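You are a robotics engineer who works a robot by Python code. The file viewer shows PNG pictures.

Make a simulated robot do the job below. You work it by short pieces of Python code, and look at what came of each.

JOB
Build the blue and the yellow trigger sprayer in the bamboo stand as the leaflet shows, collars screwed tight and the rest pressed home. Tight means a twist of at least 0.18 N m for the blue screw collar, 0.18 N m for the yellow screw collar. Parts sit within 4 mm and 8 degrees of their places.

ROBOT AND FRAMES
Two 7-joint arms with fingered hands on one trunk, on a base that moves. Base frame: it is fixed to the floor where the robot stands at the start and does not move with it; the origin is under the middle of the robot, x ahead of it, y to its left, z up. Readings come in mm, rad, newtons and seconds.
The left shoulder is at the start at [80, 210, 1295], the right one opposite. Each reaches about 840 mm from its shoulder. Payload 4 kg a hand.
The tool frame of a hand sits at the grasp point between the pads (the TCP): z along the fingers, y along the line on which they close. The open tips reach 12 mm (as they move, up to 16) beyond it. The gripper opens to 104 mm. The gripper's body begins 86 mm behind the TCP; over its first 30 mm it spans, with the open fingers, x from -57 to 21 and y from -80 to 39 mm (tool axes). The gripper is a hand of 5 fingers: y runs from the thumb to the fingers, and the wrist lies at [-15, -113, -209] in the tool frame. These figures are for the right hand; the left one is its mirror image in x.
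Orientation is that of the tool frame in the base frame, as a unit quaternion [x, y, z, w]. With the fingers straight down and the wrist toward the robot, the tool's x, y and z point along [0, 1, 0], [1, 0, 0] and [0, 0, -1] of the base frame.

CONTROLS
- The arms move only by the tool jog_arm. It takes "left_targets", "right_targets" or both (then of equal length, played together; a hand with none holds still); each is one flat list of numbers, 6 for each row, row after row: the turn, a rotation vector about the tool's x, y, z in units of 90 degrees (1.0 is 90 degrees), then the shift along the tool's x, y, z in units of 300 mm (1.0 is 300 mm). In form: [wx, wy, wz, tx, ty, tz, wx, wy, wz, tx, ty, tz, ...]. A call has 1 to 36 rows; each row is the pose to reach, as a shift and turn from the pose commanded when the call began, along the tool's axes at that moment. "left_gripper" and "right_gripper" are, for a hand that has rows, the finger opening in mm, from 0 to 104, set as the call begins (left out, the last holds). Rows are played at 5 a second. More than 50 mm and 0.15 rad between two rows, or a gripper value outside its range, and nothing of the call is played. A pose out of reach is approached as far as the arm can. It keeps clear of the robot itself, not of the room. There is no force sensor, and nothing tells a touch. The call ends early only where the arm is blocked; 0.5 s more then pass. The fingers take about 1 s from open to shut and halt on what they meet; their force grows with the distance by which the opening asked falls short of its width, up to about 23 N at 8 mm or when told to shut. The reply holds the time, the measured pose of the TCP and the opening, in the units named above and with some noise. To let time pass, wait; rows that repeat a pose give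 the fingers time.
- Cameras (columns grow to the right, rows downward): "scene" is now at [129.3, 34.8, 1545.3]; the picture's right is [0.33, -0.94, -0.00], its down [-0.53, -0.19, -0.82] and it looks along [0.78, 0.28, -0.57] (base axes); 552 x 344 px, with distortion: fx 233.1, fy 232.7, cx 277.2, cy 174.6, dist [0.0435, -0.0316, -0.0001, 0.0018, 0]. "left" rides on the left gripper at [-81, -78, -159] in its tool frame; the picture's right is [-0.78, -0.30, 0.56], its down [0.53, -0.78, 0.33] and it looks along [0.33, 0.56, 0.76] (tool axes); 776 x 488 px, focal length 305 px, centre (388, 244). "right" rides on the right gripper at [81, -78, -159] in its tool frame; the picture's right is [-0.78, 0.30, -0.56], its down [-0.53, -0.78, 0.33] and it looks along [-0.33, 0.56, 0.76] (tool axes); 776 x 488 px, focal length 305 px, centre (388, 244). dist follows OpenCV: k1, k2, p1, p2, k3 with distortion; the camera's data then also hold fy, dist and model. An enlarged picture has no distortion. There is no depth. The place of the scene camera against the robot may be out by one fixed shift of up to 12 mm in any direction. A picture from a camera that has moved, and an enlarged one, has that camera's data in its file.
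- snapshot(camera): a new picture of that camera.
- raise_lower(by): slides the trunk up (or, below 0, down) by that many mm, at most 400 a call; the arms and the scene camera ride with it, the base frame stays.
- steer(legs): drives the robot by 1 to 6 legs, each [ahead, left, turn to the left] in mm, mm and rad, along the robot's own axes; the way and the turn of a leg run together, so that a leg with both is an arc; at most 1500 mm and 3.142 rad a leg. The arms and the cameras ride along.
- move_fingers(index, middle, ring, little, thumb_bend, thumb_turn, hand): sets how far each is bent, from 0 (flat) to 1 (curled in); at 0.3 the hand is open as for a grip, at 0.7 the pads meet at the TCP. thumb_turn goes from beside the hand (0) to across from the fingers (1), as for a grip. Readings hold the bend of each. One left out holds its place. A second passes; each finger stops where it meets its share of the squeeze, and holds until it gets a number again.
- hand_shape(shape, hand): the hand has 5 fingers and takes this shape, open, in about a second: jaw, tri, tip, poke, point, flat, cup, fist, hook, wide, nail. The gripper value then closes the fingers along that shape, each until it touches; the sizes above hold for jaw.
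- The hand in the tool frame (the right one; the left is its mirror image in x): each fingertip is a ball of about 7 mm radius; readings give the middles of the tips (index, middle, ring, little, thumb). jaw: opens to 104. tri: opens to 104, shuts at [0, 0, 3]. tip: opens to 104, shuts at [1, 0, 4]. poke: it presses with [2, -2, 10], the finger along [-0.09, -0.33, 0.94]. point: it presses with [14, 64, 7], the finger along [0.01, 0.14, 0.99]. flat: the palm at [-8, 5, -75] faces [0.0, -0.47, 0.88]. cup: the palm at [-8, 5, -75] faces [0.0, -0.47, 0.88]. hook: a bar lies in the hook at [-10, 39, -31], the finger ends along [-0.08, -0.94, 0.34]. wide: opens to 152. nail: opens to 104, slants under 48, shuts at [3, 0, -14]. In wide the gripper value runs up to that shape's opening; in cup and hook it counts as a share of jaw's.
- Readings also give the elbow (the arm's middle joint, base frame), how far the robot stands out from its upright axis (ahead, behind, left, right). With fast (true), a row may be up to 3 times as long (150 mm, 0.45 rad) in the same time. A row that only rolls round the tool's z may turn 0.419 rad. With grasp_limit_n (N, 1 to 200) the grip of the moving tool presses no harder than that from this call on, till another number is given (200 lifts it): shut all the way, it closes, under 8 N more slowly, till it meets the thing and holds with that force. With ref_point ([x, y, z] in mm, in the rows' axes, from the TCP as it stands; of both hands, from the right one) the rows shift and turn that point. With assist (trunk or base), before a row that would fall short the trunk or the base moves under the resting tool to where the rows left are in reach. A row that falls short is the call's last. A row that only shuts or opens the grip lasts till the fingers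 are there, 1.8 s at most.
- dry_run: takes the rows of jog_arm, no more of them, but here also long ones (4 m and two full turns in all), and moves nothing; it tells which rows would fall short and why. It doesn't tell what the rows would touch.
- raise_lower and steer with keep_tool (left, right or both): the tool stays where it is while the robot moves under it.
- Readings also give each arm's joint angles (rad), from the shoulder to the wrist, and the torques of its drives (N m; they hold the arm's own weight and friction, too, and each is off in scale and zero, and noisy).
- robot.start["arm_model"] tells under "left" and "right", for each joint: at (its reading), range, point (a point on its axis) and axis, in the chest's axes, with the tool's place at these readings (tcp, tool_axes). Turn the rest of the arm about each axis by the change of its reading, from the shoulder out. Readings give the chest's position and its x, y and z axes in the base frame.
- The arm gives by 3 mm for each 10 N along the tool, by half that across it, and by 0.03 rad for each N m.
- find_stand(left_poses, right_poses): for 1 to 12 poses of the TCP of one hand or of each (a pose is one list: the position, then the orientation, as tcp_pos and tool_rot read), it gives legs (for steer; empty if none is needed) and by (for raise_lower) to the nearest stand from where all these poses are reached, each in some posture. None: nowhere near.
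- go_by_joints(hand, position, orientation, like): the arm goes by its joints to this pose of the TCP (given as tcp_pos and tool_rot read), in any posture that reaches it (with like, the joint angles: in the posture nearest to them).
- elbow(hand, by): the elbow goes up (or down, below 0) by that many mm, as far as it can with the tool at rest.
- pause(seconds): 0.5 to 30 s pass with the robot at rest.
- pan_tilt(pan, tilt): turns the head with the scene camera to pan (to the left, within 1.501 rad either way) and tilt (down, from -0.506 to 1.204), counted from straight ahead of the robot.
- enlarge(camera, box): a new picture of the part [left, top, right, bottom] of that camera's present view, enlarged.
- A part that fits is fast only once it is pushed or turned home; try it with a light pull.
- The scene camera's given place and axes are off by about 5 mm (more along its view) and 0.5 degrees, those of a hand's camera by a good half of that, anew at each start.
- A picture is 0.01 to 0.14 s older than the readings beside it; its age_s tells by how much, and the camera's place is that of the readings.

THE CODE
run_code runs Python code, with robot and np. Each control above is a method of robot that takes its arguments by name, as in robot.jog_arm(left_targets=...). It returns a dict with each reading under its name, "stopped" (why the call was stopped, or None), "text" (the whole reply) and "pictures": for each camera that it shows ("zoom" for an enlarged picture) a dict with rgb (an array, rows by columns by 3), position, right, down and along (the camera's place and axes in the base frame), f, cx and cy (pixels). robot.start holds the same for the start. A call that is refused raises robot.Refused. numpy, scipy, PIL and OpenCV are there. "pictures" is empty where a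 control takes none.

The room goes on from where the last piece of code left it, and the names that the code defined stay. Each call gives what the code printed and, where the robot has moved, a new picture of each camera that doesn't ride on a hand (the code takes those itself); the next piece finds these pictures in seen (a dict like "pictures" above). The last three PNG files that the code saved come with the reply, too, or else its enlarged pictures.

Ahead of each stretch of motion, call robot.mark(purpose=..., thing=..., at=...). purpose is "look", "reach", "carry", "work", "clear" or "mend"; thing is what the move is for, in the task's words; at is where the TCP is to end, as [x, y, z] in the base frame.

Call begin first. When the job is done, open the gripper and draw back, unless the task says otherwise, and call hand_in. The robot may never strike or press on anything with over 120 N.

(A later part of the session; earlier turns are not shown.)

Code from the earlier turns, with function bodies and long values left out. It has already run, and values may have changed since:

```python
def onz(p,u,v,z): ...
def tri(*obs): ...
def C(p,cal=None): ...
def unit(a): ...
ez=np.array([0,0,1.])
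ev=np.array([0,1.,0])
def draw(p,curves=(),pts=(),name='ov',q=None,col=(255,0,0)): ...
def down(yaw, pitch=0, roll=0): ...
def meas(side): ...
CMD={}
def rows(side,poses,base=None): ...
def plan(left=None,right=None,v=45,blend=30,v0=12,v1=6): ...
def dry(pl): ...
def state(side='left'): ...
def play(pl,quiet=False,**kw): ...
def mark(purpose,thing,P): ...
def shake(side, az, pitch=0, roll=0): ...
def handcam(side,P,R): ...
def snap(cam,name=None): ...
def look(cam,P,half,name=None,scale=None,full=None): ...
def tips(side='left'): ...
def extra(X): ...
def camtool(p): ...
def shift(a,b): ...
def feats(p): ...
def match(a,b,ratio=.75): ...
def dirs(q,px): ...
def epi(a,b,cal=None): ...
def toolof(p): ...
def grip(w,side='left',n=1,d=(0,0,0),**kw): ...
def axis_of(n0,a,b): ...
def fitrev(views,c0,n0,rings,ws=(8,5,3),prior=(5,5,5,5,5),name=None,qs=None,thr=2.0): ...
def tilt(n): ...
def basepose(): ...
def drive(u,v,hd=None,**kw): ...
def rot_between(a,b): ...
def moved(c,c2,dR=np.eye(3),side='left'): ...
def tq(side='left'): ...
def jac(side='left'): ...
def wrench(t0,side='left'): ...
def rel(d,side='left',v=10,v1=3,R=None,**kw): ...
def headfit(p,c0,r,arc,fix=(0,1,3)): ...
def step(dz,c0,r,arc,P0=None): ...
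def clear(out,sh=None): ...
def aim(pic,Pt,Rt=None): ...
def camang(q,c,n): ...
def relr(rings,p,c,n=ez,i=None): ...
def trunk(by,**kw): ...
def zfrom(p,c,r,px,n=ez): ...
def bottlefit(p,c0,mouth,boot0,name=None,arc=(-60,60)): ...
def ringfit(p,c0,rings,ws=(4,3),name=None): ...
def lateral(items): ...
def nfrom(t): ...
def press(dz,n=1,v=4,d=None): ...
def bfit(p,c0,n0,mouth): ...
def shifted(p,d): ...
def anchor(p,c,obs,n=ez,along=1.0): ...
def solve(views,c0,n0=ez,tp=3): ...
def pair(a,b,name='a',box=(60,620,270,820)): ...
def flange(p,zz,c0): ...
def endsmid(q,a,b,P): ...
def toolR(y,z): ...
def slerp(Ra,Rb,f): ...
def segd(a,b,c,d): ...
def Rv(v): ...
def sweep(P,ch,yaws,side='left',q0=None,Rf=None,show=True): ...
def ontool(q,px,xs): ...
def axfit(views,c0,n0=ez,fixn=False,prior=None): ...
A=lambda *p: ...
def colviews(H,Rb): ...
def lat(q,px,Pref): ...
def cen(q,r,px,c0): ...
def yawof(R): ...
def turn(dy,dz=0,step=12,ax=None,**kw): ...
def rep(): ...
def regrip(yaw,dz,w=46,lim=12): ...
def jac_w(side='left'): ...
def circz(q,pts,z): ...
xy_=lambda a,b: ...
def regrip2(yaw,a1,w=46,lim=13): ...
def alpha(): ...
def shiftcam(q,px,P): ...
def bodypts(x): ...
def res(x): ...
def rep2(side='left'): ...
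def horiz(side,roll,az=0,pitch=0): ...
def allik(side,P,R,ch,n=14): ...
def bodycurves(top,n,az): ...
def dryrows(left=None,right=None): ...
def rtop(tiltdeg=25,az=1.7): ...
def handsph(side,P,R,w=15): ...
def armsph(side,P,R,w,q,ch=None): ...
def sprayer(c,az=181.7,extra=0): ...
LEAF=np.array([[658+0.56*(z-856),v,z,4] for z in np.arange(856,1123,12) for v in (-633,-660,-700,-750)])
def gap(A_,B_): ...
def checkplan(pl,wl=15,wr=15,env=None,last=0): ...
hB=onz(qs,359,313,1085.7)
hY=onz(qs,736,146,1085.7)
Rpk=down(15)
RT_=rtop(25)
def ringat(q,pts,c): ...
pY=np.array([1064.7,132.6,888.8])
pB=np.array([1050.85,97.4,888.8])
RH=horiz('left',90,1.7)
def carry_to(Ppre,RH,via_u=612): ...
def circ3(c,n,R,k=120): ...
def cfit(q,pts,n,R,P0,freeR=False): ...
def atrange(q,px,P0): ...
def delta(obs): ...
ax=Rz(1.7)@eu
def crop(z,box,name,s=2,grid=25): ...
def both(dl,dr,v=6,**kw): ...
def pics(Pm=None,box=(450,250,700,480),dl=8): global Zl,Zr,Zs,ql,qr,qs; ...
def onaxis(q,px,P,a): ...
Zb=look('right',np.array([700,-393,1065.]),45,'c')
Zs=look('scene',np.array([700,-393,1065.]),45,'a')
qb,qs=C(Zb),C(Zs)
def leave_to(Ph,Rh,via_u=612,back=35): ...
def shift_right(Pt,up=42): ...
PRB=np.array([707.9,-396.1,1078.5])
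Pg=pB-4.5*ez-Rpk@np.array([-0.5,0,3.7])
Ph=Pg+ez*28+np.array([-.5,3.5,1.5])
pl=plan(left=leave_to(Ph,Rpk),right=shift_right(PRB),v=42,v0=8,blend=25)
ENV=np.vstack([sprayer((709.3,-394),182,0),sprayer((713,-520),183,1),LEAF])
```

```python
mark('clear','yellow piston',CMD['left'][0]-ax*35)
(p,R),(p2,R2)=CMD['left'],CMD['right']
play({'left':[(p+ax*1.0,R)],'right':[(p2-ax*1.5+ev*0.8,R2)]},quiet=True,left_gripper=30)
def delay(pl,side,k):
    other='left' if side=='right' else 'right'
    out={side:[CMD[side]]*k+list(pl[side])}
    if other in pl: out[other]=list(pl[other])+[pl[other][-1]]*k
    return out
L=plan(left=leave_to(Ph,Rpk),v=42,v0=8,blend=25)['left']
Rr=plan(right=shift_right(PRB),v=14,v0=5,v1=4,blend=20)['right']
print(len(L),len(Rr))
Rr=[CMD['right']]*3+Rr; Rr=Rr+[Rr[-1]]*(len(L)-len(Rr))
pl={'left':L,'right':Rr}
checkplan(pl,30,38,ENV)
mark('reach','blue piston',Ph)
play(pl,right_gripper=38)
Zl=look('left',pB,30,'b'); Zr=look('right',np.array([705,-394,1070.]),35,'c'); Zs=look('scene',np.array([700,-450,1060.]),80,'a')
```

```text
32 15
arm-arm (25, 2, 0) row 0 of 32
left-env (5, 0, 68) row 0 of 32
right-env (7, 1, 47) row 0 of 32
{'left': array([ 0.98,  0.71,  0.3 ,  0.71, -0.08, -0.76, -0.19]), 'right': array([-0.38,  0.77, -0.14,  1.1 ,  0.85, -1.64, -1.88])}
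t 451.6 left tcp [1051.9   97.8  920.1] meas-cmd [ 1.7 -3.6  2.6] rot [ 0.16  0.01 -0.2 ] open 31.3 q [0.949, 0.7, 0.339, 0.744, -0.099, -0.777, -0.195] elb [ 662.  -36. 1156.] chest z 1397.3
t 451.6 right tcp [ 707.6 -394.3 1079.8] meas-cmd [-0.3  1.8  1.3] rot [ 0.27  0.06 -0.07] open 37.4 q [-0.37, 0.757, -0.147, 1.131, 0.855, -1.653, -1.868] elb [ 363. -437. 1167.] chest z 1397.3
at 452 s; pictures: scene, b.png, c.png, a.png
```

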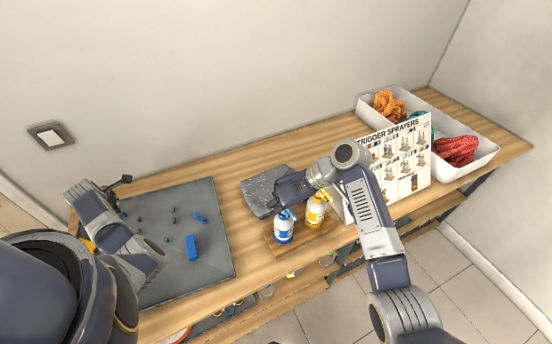

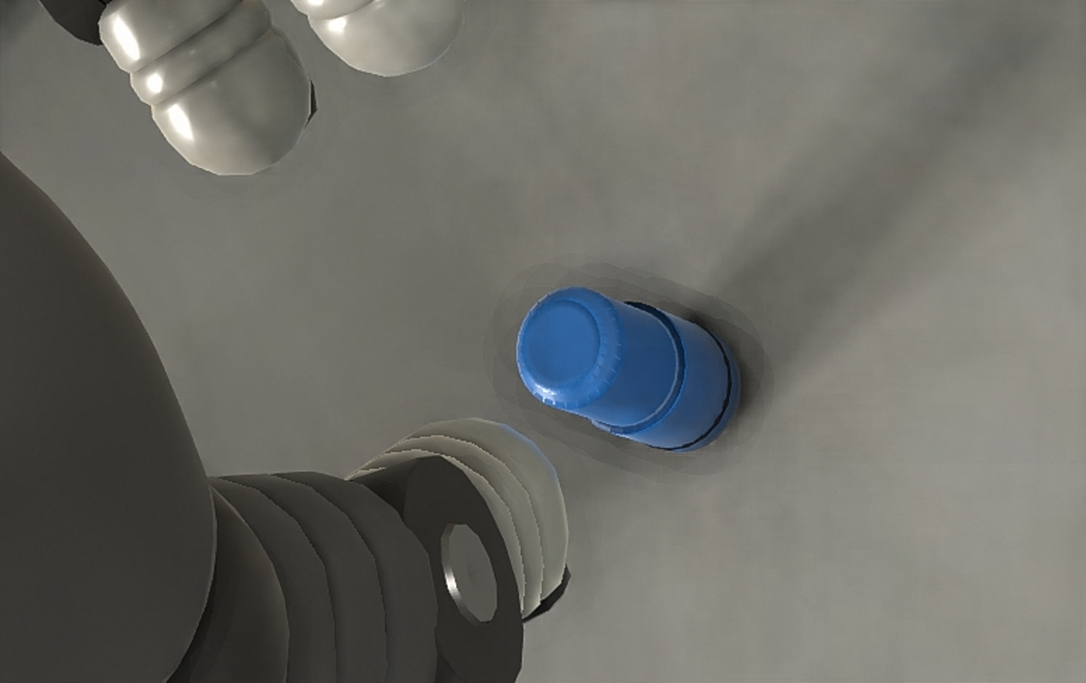

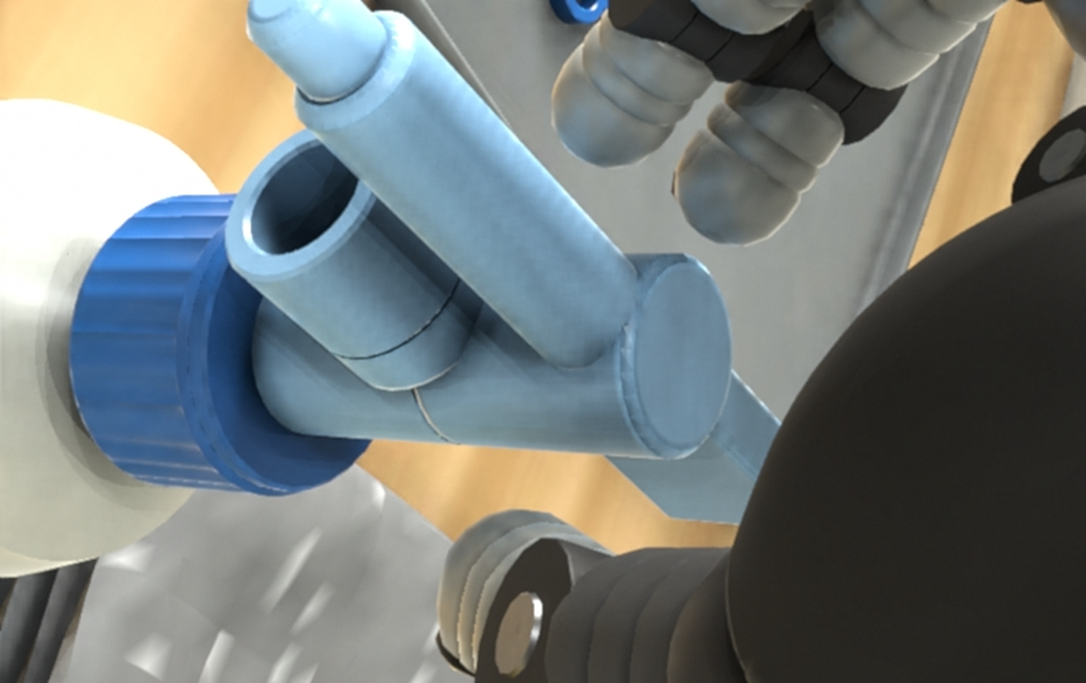

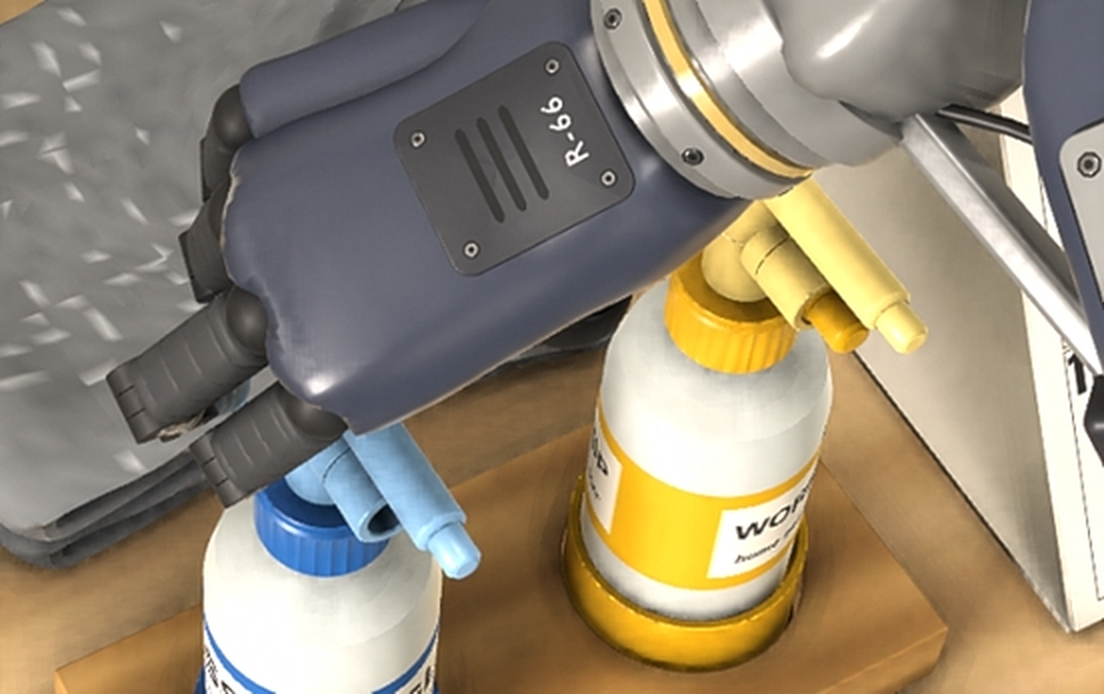

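```python
ql,qr=C(Zl),C(Zr)
for z in (888.8,890,892): print(z,onz(ql,561,342,z))
print(toolof(Zl)[0],meas('left')[0])
oo=[(700,325),(724,355),(730,385),(720,420),(695,443),(675,450)]
for z in (867,870): print(cfit(ql,oo,ez,6.2,onz(ql,670,385,z),True))
print('stem',onz(qr,682,356,1085.0),onz(qr,682,356,1084.),tri((qr,682,356),(qb,692,372)))
print(tips('right')[[0,1,4]], tips('left')[[0,1,4]])
```

```text
888.8 [1050.57   95.3   888.8 ]
890 [1050.21   94.68  890.  ]
892 [1049.63   93.66  892.  ]
[1051.28   98.11  917.51] [1051.93   97.77  920.1 ]
(array([1050.35,   95.38,  867.02]), np.float64(6.307955599238101), np.float64(0.8462693913444946))
(array([1049.56,   94.  ,  870.02]), np.float64(6.217427047406052), np.float64(0.8462530714936871))
stem [ 708.18 -393.32 1085.  ] [ 709.52 -392.54 1084.  ] (array([ 710.61, -391.82, 1082.88]), [0.2, 0.2])
[[ 701.05 -369.72 1072.57]
 [ 717.09 -367.99 1079.72]
 [ 710.13 -421.1  1077.3 ]] [[1075.18   95.13  917.09]
 [1071.34  112.42  916.04]
 [1029.89   91.54  917.49]]
at 452 s; pictures: none, as the robot has not moved
```

```python
top=onz(ql,561,342,888.8)
Pt=top-Rpk@np.array([0.8,2.6,3.7])
Pc,_=aim(Zl,Pt);print(Pt,Pc,CMD['left'][0])
mark('reach','blue piston',Pt)
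play(plan(left=[(Pc+ez*0.5,Rpk)],right=[(CMD['right'][0]+np.array([.3,.8,-.7]),RT_)],v=15,v0=8,v1=4))
Zl=look('left',pB,30,'b');ql=C(Zl);print(toolof(Zl)[0],tips('left')[[0,1,4]])
```

```text
[1048.26   93.85  892.5 ] [1047.2    97.12  892.49] [1050.22  101.38  917.5 ]
t 452.6 left tcp [1048.    94.1  891.9] meas-cmd [ 0.8 -3.  -1.1] rot [ 0.08  0.09 -0.2 ] open 31.3 q [0.955, 0.691, 0.339, 0.668, -0.101, -0.696, -0.192] elb [ 659.  -37. 1153.] chest z 1397.3
t 452.6 right tcp [ 706.6 -395.2 1078.9] meas-cmd [-1.6  0.1  1.1] rot [ 0.27  0.06 -0.07] open 37.4 q [-0.372, 0.757, -0.147, 1.124, 0.853, -1.648, -1.871] elb [ 363. -437. 1167.] chest z 1397.3
[1047.23   94.45  892.57] [[1071.2    91.46  888.86]
 [1067.36  108.75  887.79]
 [1025.92   87.87  889.32]]
at 453 s; pictures: scene, b.png
```

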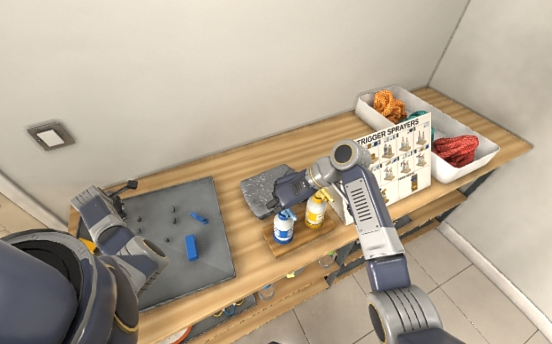

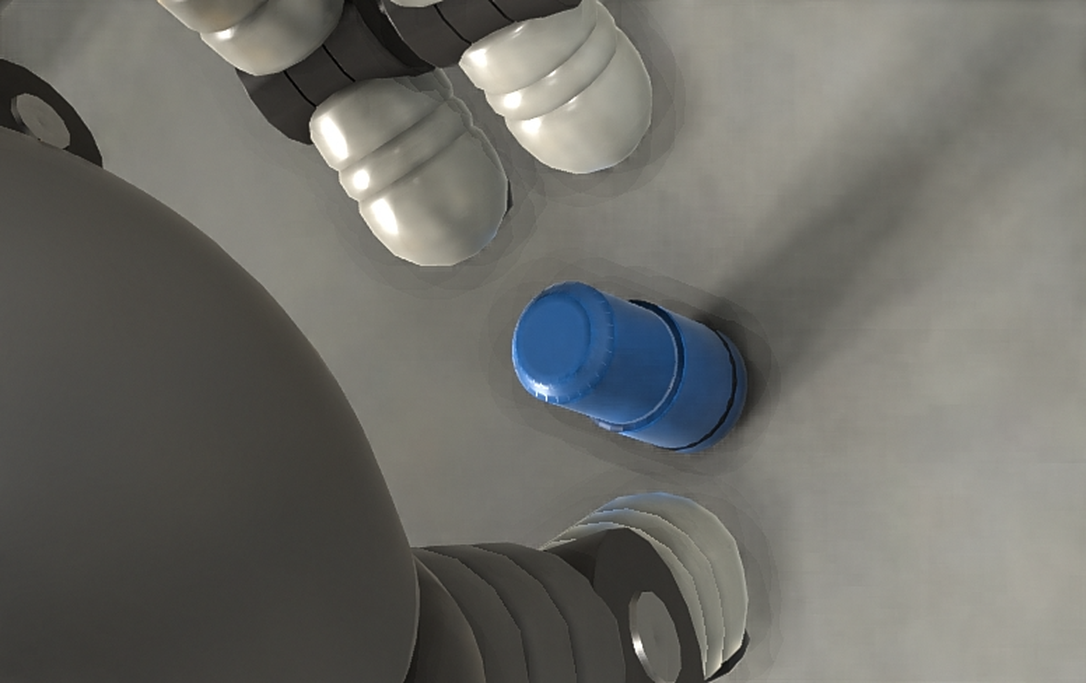

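```python
print(onz(ql,554,336,888.8),onz(ql,554,336,892))
(p,R),(p2,R2)=CMD['left'],CMD['right']
play({'left':[(p,R)]*2},quiet=True,left_gripper=0,grasp_limit_n=8)
play({'right':[(p2,R2)]*2},quiet=True,right_gripper=0,grasp_limit_n=16)
state('left');state('right')
Zl=look('left',pB,30,'b');ql=C(Zl);Pt_,Rt_=toolof(Zl);print(Pt_,tips('left')[[0,1,4]])
print('tool',Rt_.T@(onz(ql,554,336,892)-Pt_))
Zr=look('right',np.array([705,-394,1070.]),35,'c')
```

```text
[1050.9    96.26  888.8 ] [1049.75   94.27  892.  ]
t 456.0 left tcp [1047.5   93.   893.5] meas-cmd [ 0.3 -4.2  0.5] rot [ 0.16  0.01 -0.2 ] open 0.0 q [0.955, 0.691, 0.339, 0.67, -0.101, -0.696, -0.192] elb [ 659.  -37. 1153.] chest z 1397.2
t 456.0 right tcp [ 706.5 -395.3 1078.7] meas-cmd [-1.7 -0.   0.9] rot [ 0.27  0.06 -0.07] open 16.9 q [-0.372, 0.757, -0.147, 1.124, 0.853, -1.648, -1.871] elb [ 363. -437. 1167.] chest z 1397.2
[1047.49   94.82  893.5 ] [[1059.79   87.12  889.88]
 [1047.69  102.02  889.43]
 [1039.73   91.02  891.2 ]]
tool [-1.36  2.3   1.5 ]
at 456 s; pictures: scene, b.png, c.png
```

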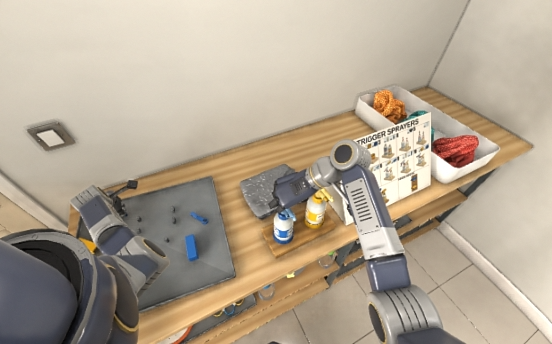

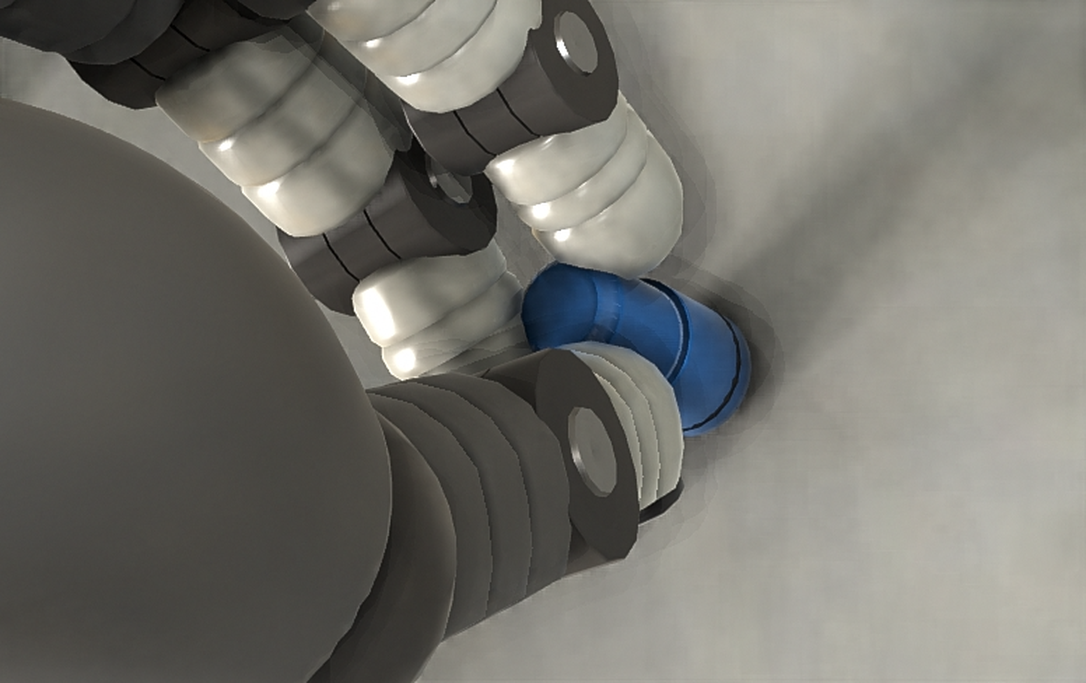

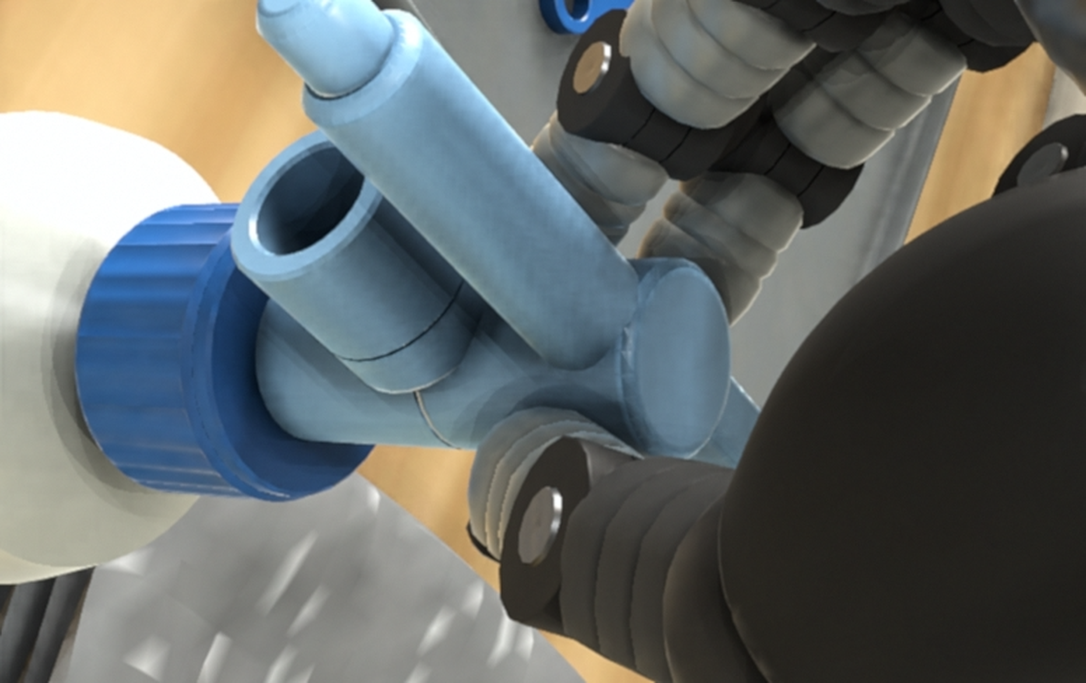

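```python
mark('mend','blue piston',CMD['left'][0]-ez*2)
grip(18,n=1,quiet=True)
Zl=look('left',pB,30,'b');ql=C(Zl);Pt_,Rt_=toolof(Zl);print(Pt_,tips('left')[[0,1,4]])
```

```text
[1047.48   94.82  893.3 ] [[1065.4    88.18  889.37]
 [1062.22  106.89  889.1 ]
 [1030.84   87.85  890.32]]
at 458 s; pictures: scene, b.png
```

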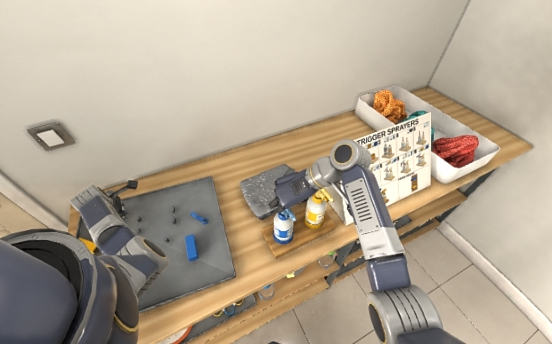

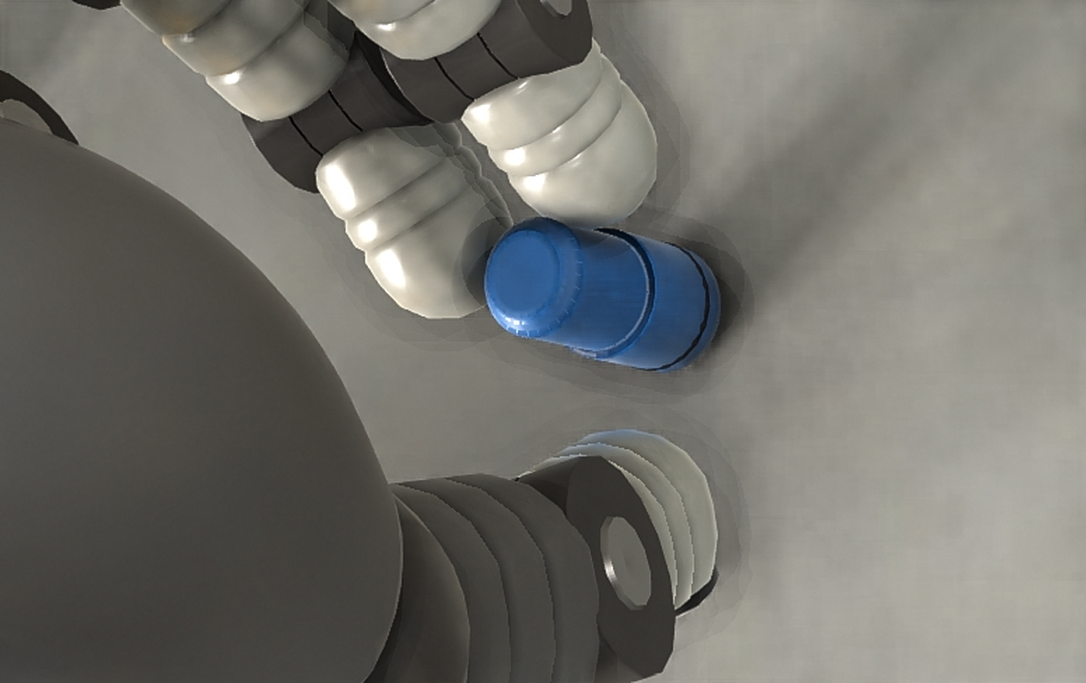

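```python
tp=onz(ql,524,273,892);oo=[(672,246),(697,265),(707,298),(702,335),(680,360),(655,370)]
oc=cfit(ql,oo,ez,6.2,onz(ql,648,308,870.6),False);print(tp,oc,Rt_.T@(tp-Pt_))
print(Rt_.T@(tips('left')[[0,1,4]]-Pt_).T)
```

```text
[1056.4    96.46  892.  ] (array([1057.81,   95.85,  870.4 ]), 6.2, np.float64(1.7133204217629798)) [-0.7   9.05  1.31]
[[-11.01   7.88  -2.48]
 [ 15.62  17.34 -17.87]
 [  3.94   4.23   2.96]]
at 458 s; pictures: none, as the robot has not moved
```

```python
d=Rt_@np.array([0.3,7.5,2.6])
rel(d,v=10,v1=4)
Zl=look('left',tp,30,'b');ql=C(Zl);Pt_,Rt_=toolof(Zl);print(Pt_,(Rt_.T@(tips('left')[[0,1,4]]-Pt_).T).T)
```

```text
t 458.4 left tcp [1054.4   95.5  890.8] meas-cmd [ 0.  -3.9  0.4] rot [ 0.08  0.09 -0.2 ] open 17.8 q [0.969, 0.726, 0.335, 0.604, -0.112, -0.668, -0.19] elb [ 668.  -30. 1162.] chest z 1397.3
[1055.19   96.36  892.06] [[ -9.24  15.64   5.28]
 [  9.06  16.83   5.49]
 [ -1.37 -18.37   4.24]]
at 458 s; pictures: scene, b.png
```

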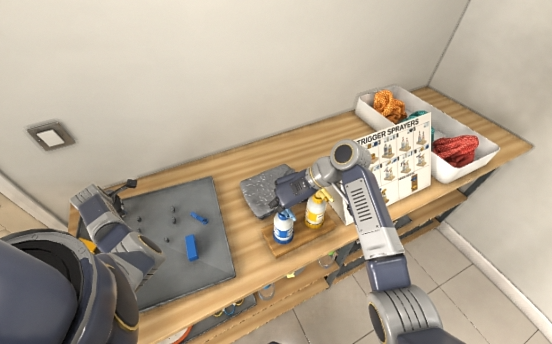

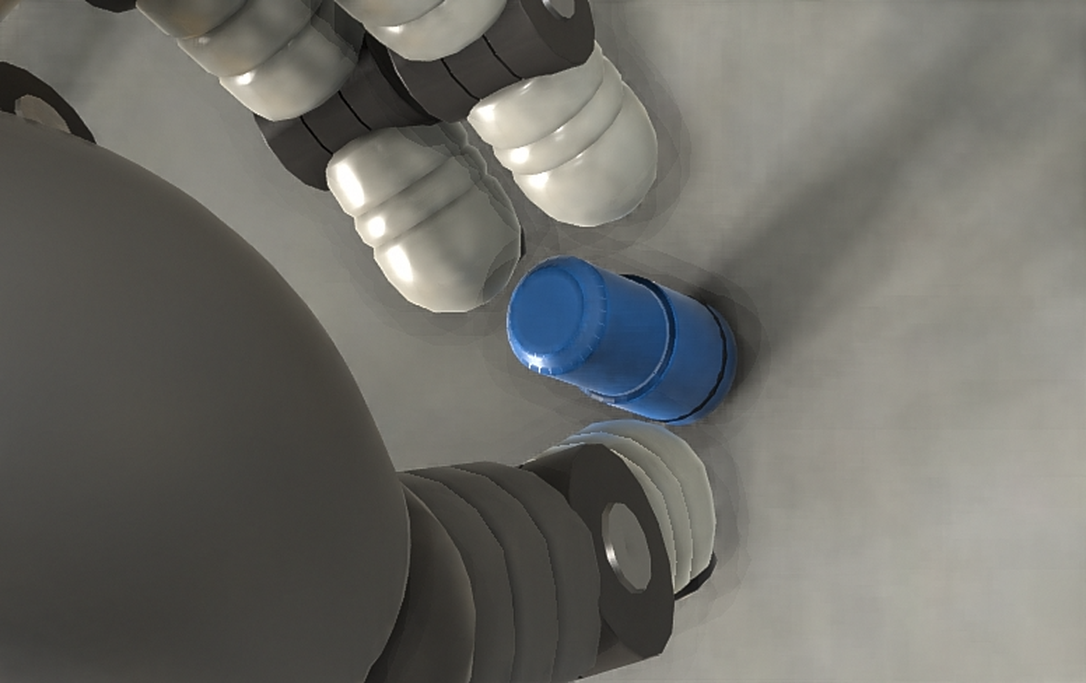

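```python
tp=onz(ql,547,311,892);oo=[(690,298),(716,318),(727,350),(720,388),(698,412),(675,421)]
oc=cfit(ql,oo,ez,6.2,onz(ql,668,358,870.6),False);print(tp,oc,Rt_.T@(tp-Pt_))
e=Rt_.T@(tp-Pt_)
d=Rt_@np.array([e[0]+0.5,np.clip(e[1]-0.5,-3,3),0.8]);print(d)
rel(d,v=8,v1=4,quiet=True)
grip(0,n=2,grasp_limit_n=7)
Zl=look('left',tp,30,'b');ql=C(Zl);Pt_,Rt_=toolof(Zl);print(Pt_,(Rt_.T@(tips('left')[[0,1,4]]-Pt_).T).T)
```

```text
[1059.15   95.64  892.  ] (array([1058.92,   95.4 ,  870.44]), 6.2, np.float64(1.2979109243958467)) [-1.7   3.65  0.06]
[ 3.21 -0.4  -0.8 ]
t 460.2 left tcp [1059.4   96.4  889.2] meas-cmd [ 1.8 -2.6 -0.4] rot [ 0.08  0.09 -0.2 ] open 0.9 q [0.97, 0.742, 0.335, 0.574, -0.119, -0.653, -0.183] elb [ 668.  -31. 1161.] chest z 1397.2
[1057.56   95.91  890.09] [[-8.82 12.31  5.4 ]
 [ 8.47  8.19  5.82]
 [ 0.37 -5.6   3.78]]
at 460 s; pictures: scene, b.png
```

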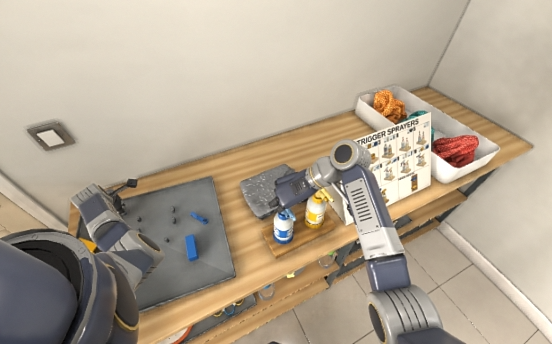

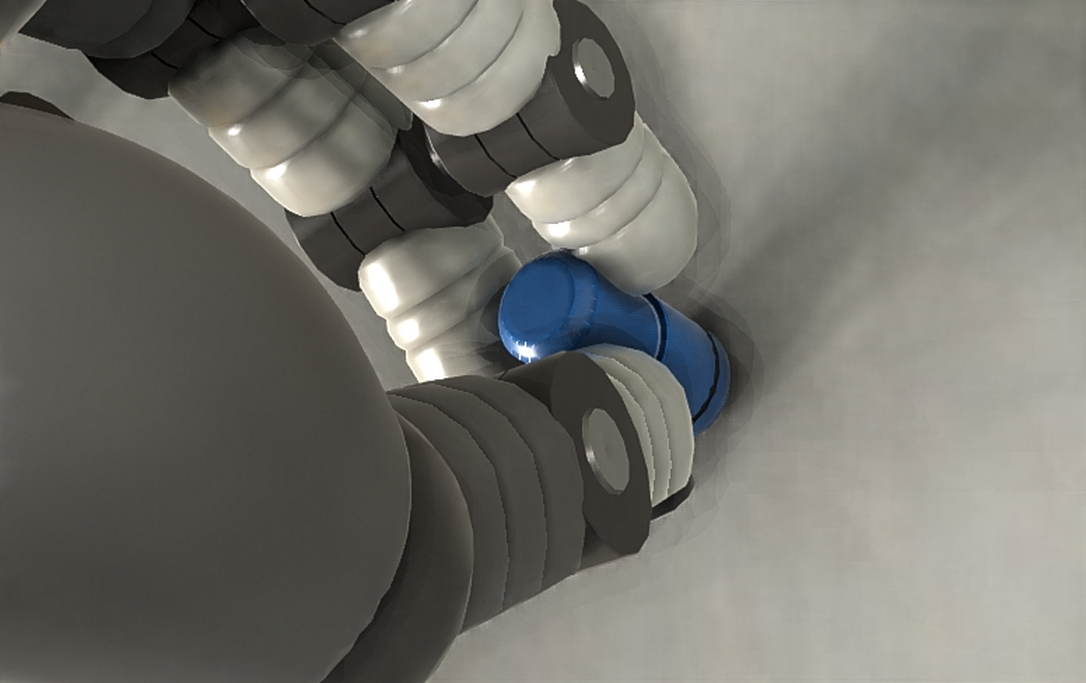

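```python
def circum(T):
    A_=2*(T[1:,:2]-T[0,:2]);b=(T[1:,:2]**2).sum(1)-(T[0,:2]**2).sum();c=np.linalg.solve(A_,b);return c,np.linalg.norm(T[0,:2]-c)
print(circum((meas('left')[1].T@(tips('left')[[0,1,4]]-meas('left')[0]).T).T))
tp=onz(ql,540,305,892);oo=[(700,332),(715,355),(717,380),(708,405),(697,420)]
oc=cfit(ql,oo,ez,6.2,onz(ql,660,368,870.6),False);print(Rt_.T@(tp-Pt_),Rt_.T@(oc[0]-Pt_),oc[2])
qr=C(Zr);MB=onz(qr,305,203,1055.7);print(MB,onz(qr,682,356,1085.5))
Ppre=np.array([MB[0]-33,MB[1]-1.0+(-2.5+3.5)+3.5,1058.6]);print(Ppre)
pl=plan(left=carry_to(Ppre,RH),v=40,v0=6);dry(pl)
ENV=np.vstack([sprayer((709,-393.5),182,0),sprayer((713,-520),183,1),LEAF])
checkplan(pl,3,15,ENV)
```

```text
(array([-1.45,  2.86]), np.float64(10.527127851246254))
[-1.59  4.98 -1.91] [-0.41  2.78 19.68] 1.788154864908279
[ 679.82 -393.9  1055.7 ] [ 708.01 -393.49 1085.5 ]
[ 646.82 -390.4  1058.6 ]
31 rows; every row is in reach
left fingertips at the last pose, as now bent (base frame): [[703.0, -305.0, 1047.0], [702.0, -301.0, 1065.0], [639.0, -299.0, 1081.0], [632.0, -300.0, 1091.0], [699.0, -288.0, 1056.0]]
arm-arm (34, 8, 7) row 19 of 31
left-env (-2, 1, 31) row 30 of 31
right-env (999,) row 0 of 31
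{'left': array([-0.08, -0.24, -0.72,  1.56, -1.85, -0.99,  0.22]), 'right': array([-0.37,  0.77, -0.15,  1.1 ,  0.85, -1.65, -1.88])}
at 460 s; pictures: scene
```

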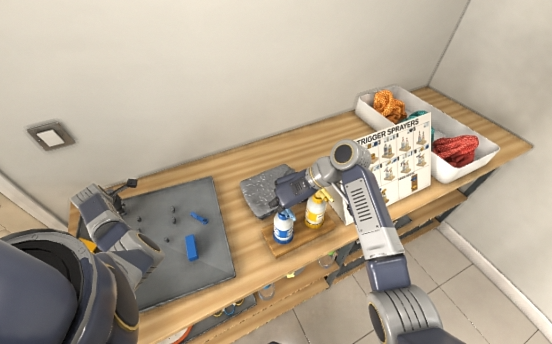

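```python
pd=unit(np.array([1.0,-1.8,21.6]))
R1=horiz('left',103,1.7); RHb=rot_between(R1@pd,ax)@R1
tipoff=np.array([-0.3,2.3,22.5])
Ptip=MB+np.array([0,-1.0,-0.4])-ax*9
Ppre=Ptip-RHb@tipoff+np.array([-.7,3.5,3.4]);print(Ppre)
pl=plan(left=carry_to(Ppre,RHb),v=40,v0=6);dry(pl)
checkplan(pl,3,15,ENV)
```

```text
[ 647.83 -388.57 1060.93]
32 rows; every row is in reach
left fingertips at the last pose, as now bent (base frame): [[702.0, -301.0, 1047.0], [703.0, -301.0, 1066.0], [642.0, -299.0, 1088.0], [636.0, -301.0, 1098.0], [700.0, -286.0, 1060.0]]
arm-arm (31, 12, 7) row 22 of 32
left-env (-2, 1, 31) row 31 of 32
right-env (999,) row 0 of 32
{'left': array([-0.17, -0.27, -0.61,  1.73, -1.54, -0.87, -0.22]), 'right': array([-0.37,  0.77, -0.15,  1.1 ,  0.85, -1.65, -1.88])}
at 460 s; pictures: scene
```

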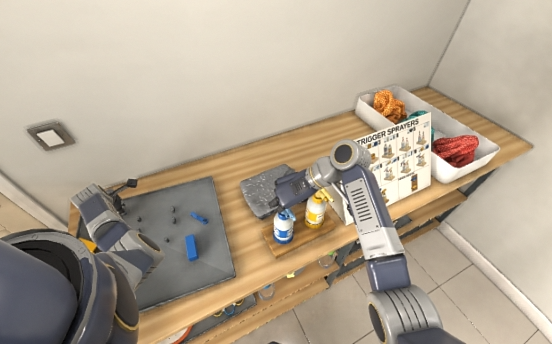

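```python
mark('carry','blue piston',Ppre)
r=play(pl)
Pm=MB-ax*8
pics(box=(400,220,700,480))
print(tips('left')[[0,1,4]])
```

```text
t 467.9 left tcp [ 648.3 -392.2 1058.7] meas-cmd [ 0.4 -3.6 -2.2] rot [ 0.25 -0.1   0.08] open 0.2 q [-0.173, -0.265, -0.607, 1.724, -1.536, -0.88, -0.215] elb [ 439.   22. 1116.] chest z 1396.3
[[ 651.38 -399.07 1046.93]
 [ 652.86 -399.29 1066.04]
 [ 651.78 -383.88 1059.75]]
at 468 s; pictures: scene, b.png, c.png, a.png
```

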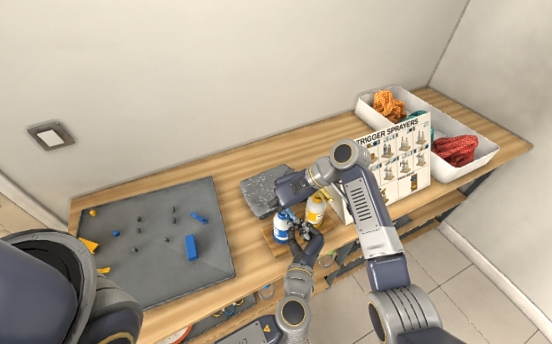

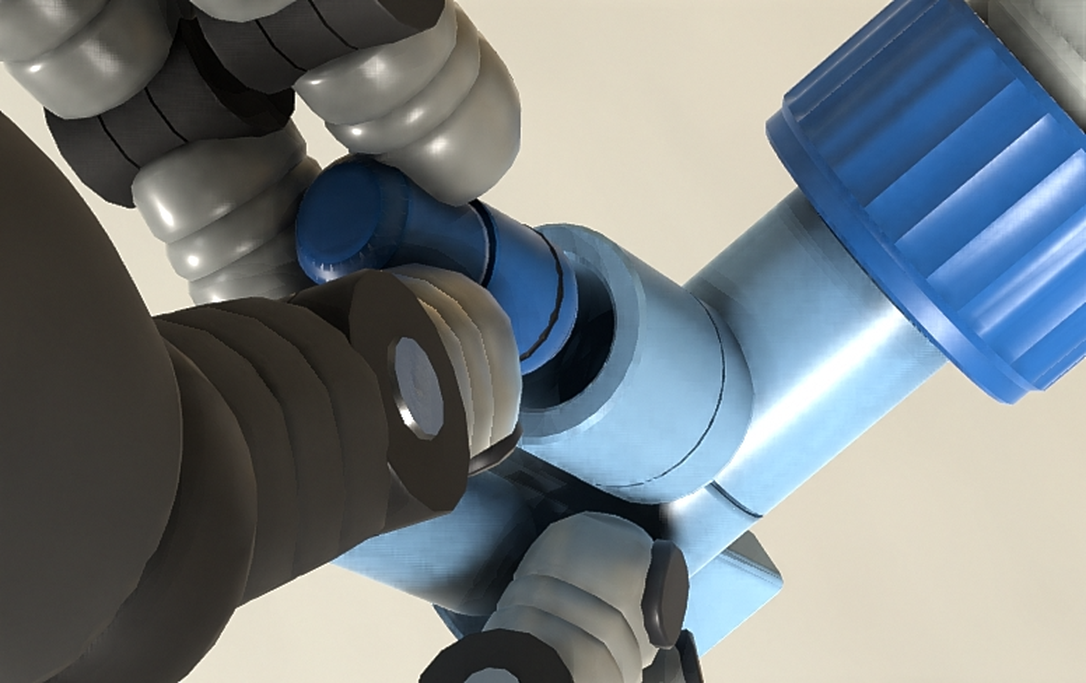

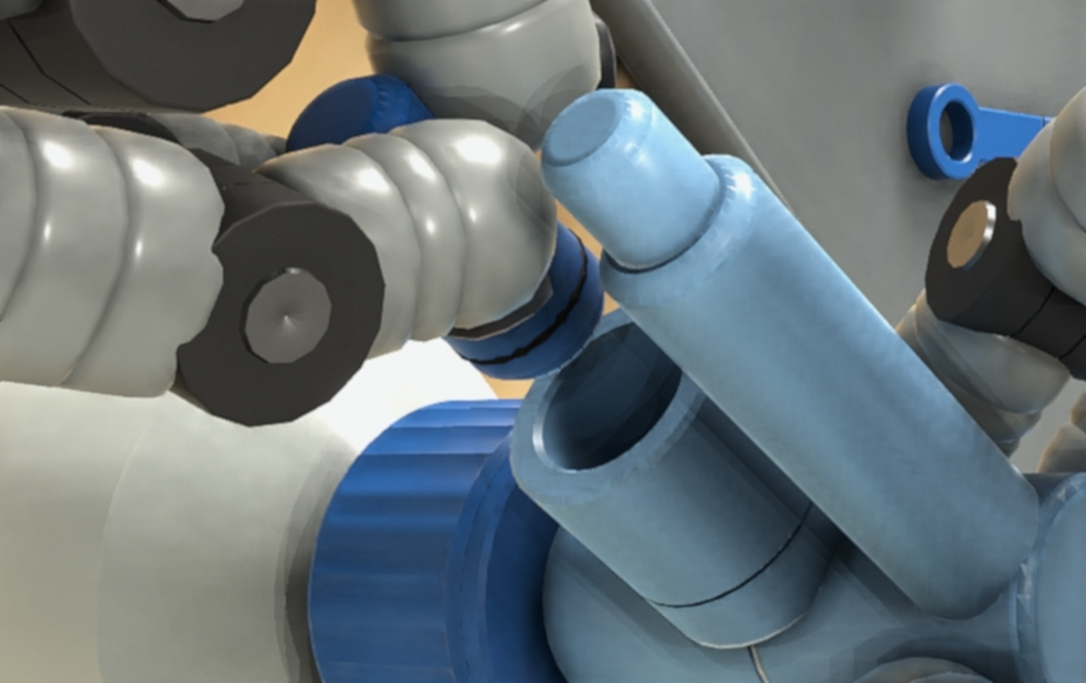

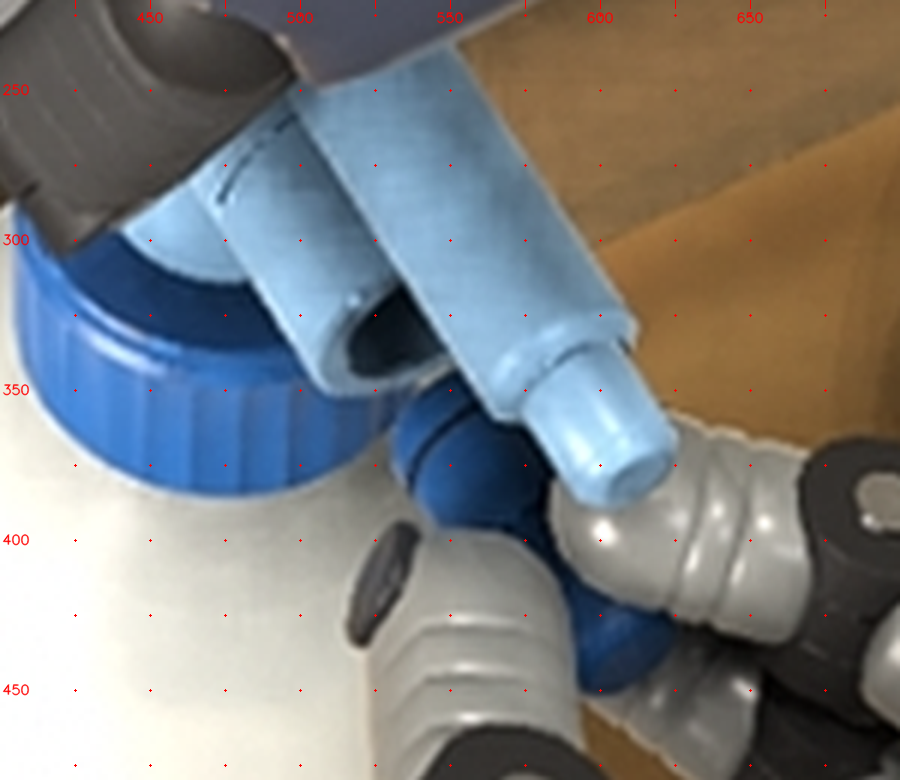

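```python
M0=MB+np.array([0,-.5,-.5]);O0=M0-ax*12;B0=O0-ax*21.5
ml=cfit(ql,[(575,257),(603,280),(615,320),(598,375),(560,404),(528,410)],ax,6.45,atrange(ql,(550,332),M0));print(ml)
mr=cfit(qr,[(618,324),(570,365),(543,425),(555,462),(585,469),(640,440),(682,380)],ax,6.45,atrange(qr,(612,395),M0));print(mr)
ol=cfit(ql,[(533,232),(553,255),(562,288),(552,325),(522,359)],ax,6.2,atrange(ql,(497,295),O0));print(ol)
orr=cfit(qr,[(463,357),(490,362),(525,350),(560,315),(580,282),(585,250)],ax,6.2,atrange(qr,(520,297),O0));print(orr)
os_=cfit(qs,[(537,381),(539,371),(547,362),(558,356)],ax,6.2,atrange(qs,(558,373),O0));print(os_)
ms=cfit(qs,[(531,316),(520,326),(516,338),(522,346),(535,344),(547,338)],ax,6.45,atrange(qs,(537,328),M0));print(ms)
D,res_=delta([(ql,ol[0],ml[0],1),(qr,orr[0],mr[0],1),(qs,os_[0],ms[0],.5)]);print(D,res_)
bl=atrange(ql,(340,214),B0);bs=atrange(qs,(608,435),B0);br=atrange(qr,(335,127),B0)
print(delta([(ql,bl,ol[0],1),(qs,bs,os_[0],.5),(qr,br,orr[0],.3)]))
pr=atrange(qr,(582,130),M0-ax*29.3+ez*23);ps=atrange(qs,(610,376),M0-ax*29.3+ez*23)
print(delta([(qr,mr[0],pr,1),(qs,ms[0],ps,1)]))
draw(Zl,[circ3(ml[0],ax,ml[1]),circ3(ol[0],ax,6.2)],name='b',q=ql)
draw(Zr,[circ3(mr[0],ax,mr[1]),circ3(orr[0],ax,6.2)],name='c',q=qr);
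```

```text
(array([ 679.94, -394.32, 1054.9 ]), 6.45, np.float64(3.7328312600409914))
(array([ 679.88, -393.42, 1055.86]), 6.45, np.float64(7.720329897098699))
(array([ 668.72, -393.71, 1054.19]), 6.2, np.float64(1.2881683689966548))
(array([ 667.33, -393.12, 1055.84]), 6.2, np.float64(2.3220942163100293))
(array([ 667.05, -394.  , 1054.57]), 6.2, np.float64(0.7839563297030453))
(array([ 678.62, -394.67, 1054.66]), 6.45, np.float64(1.713707852370671))
[11.69 -0.82  0.83] [[ 0.02  0.04  0.  ]
 [-0.11  0.04 -0.07]
 [ 0.18 -0.15  0.14]]
(array([20.92,  1.64, -0.76]), array([[-0.04, -0.07, -0.  ],
       [ 0.09,  0.13,  0.  ],
       [-0.01,  0.02,  0.  ]]))
(array([-30.05,  -1.34,  21.94]), array([[ 0.48, -0.11,  0.27],
       [-0.48,  0.11, -0.27]]))
at 468 s; pictures: b.png, c.png
```

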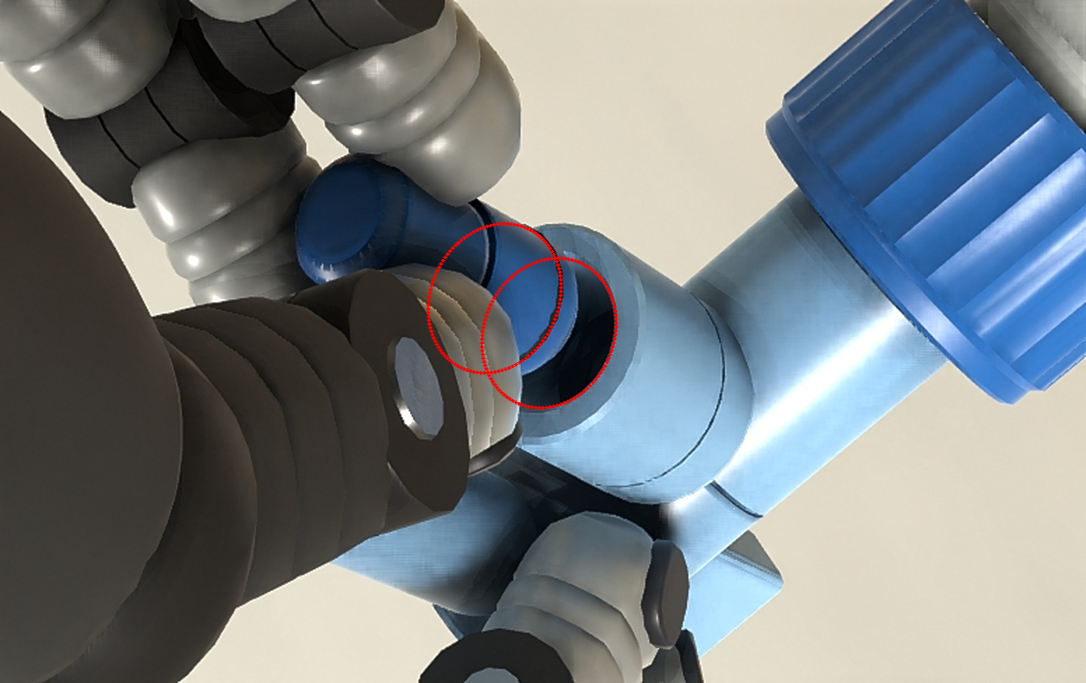

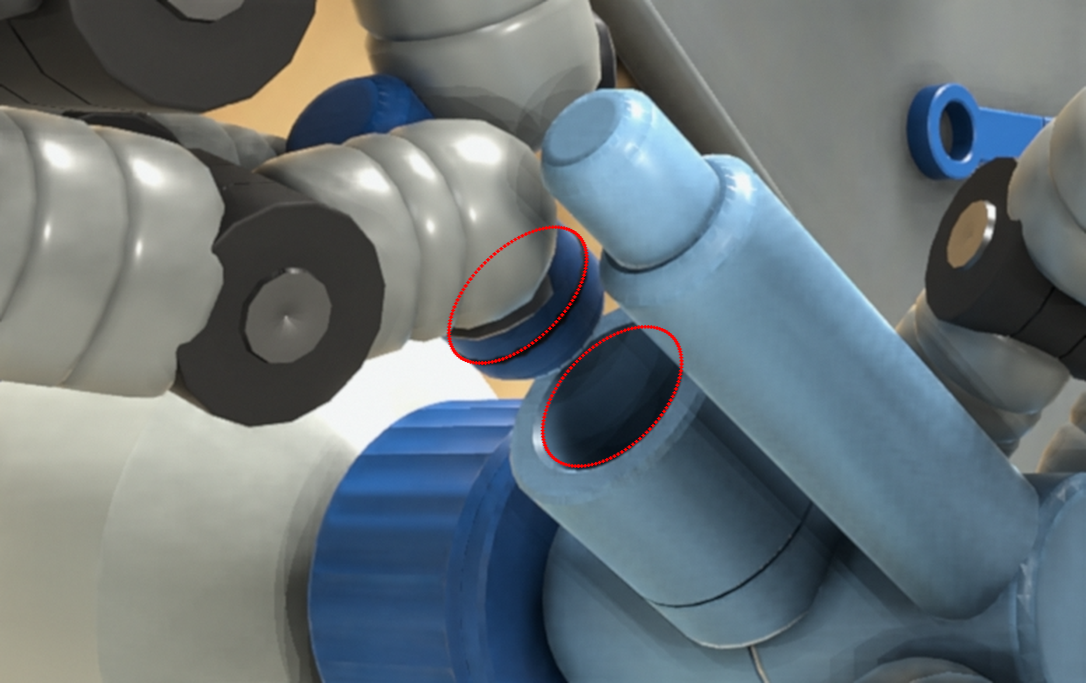

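```python
T0=tq('left');TR0=tq('right')
p,R=CMD['left']
p1=p+np.array([3,-1.25,0.9]);p2=p1+ax*11
mark('work','blue piston',p2+ax*9)
play(plan(left=[(p1,R),(p2,R)],v=8,blend=1,v0=5,v1=4),quiet=True)
rep2('left'); rep2('right'); pics(box=(400,220,700,480))
```

```text
tcp [ 661.1 -391.2 1059.3] m-c [-0.7 -1.7 -2.5] F [0.5 0.5 0.1] open 0.2
tcp [ 707.9 -394.1 1076.9] m-c [-0.3  1.2 -0.9] F [-1.1 -1.3  0.8] open 13.9
at 469 s; pictures: scene, b.png, c.png, a.png
```

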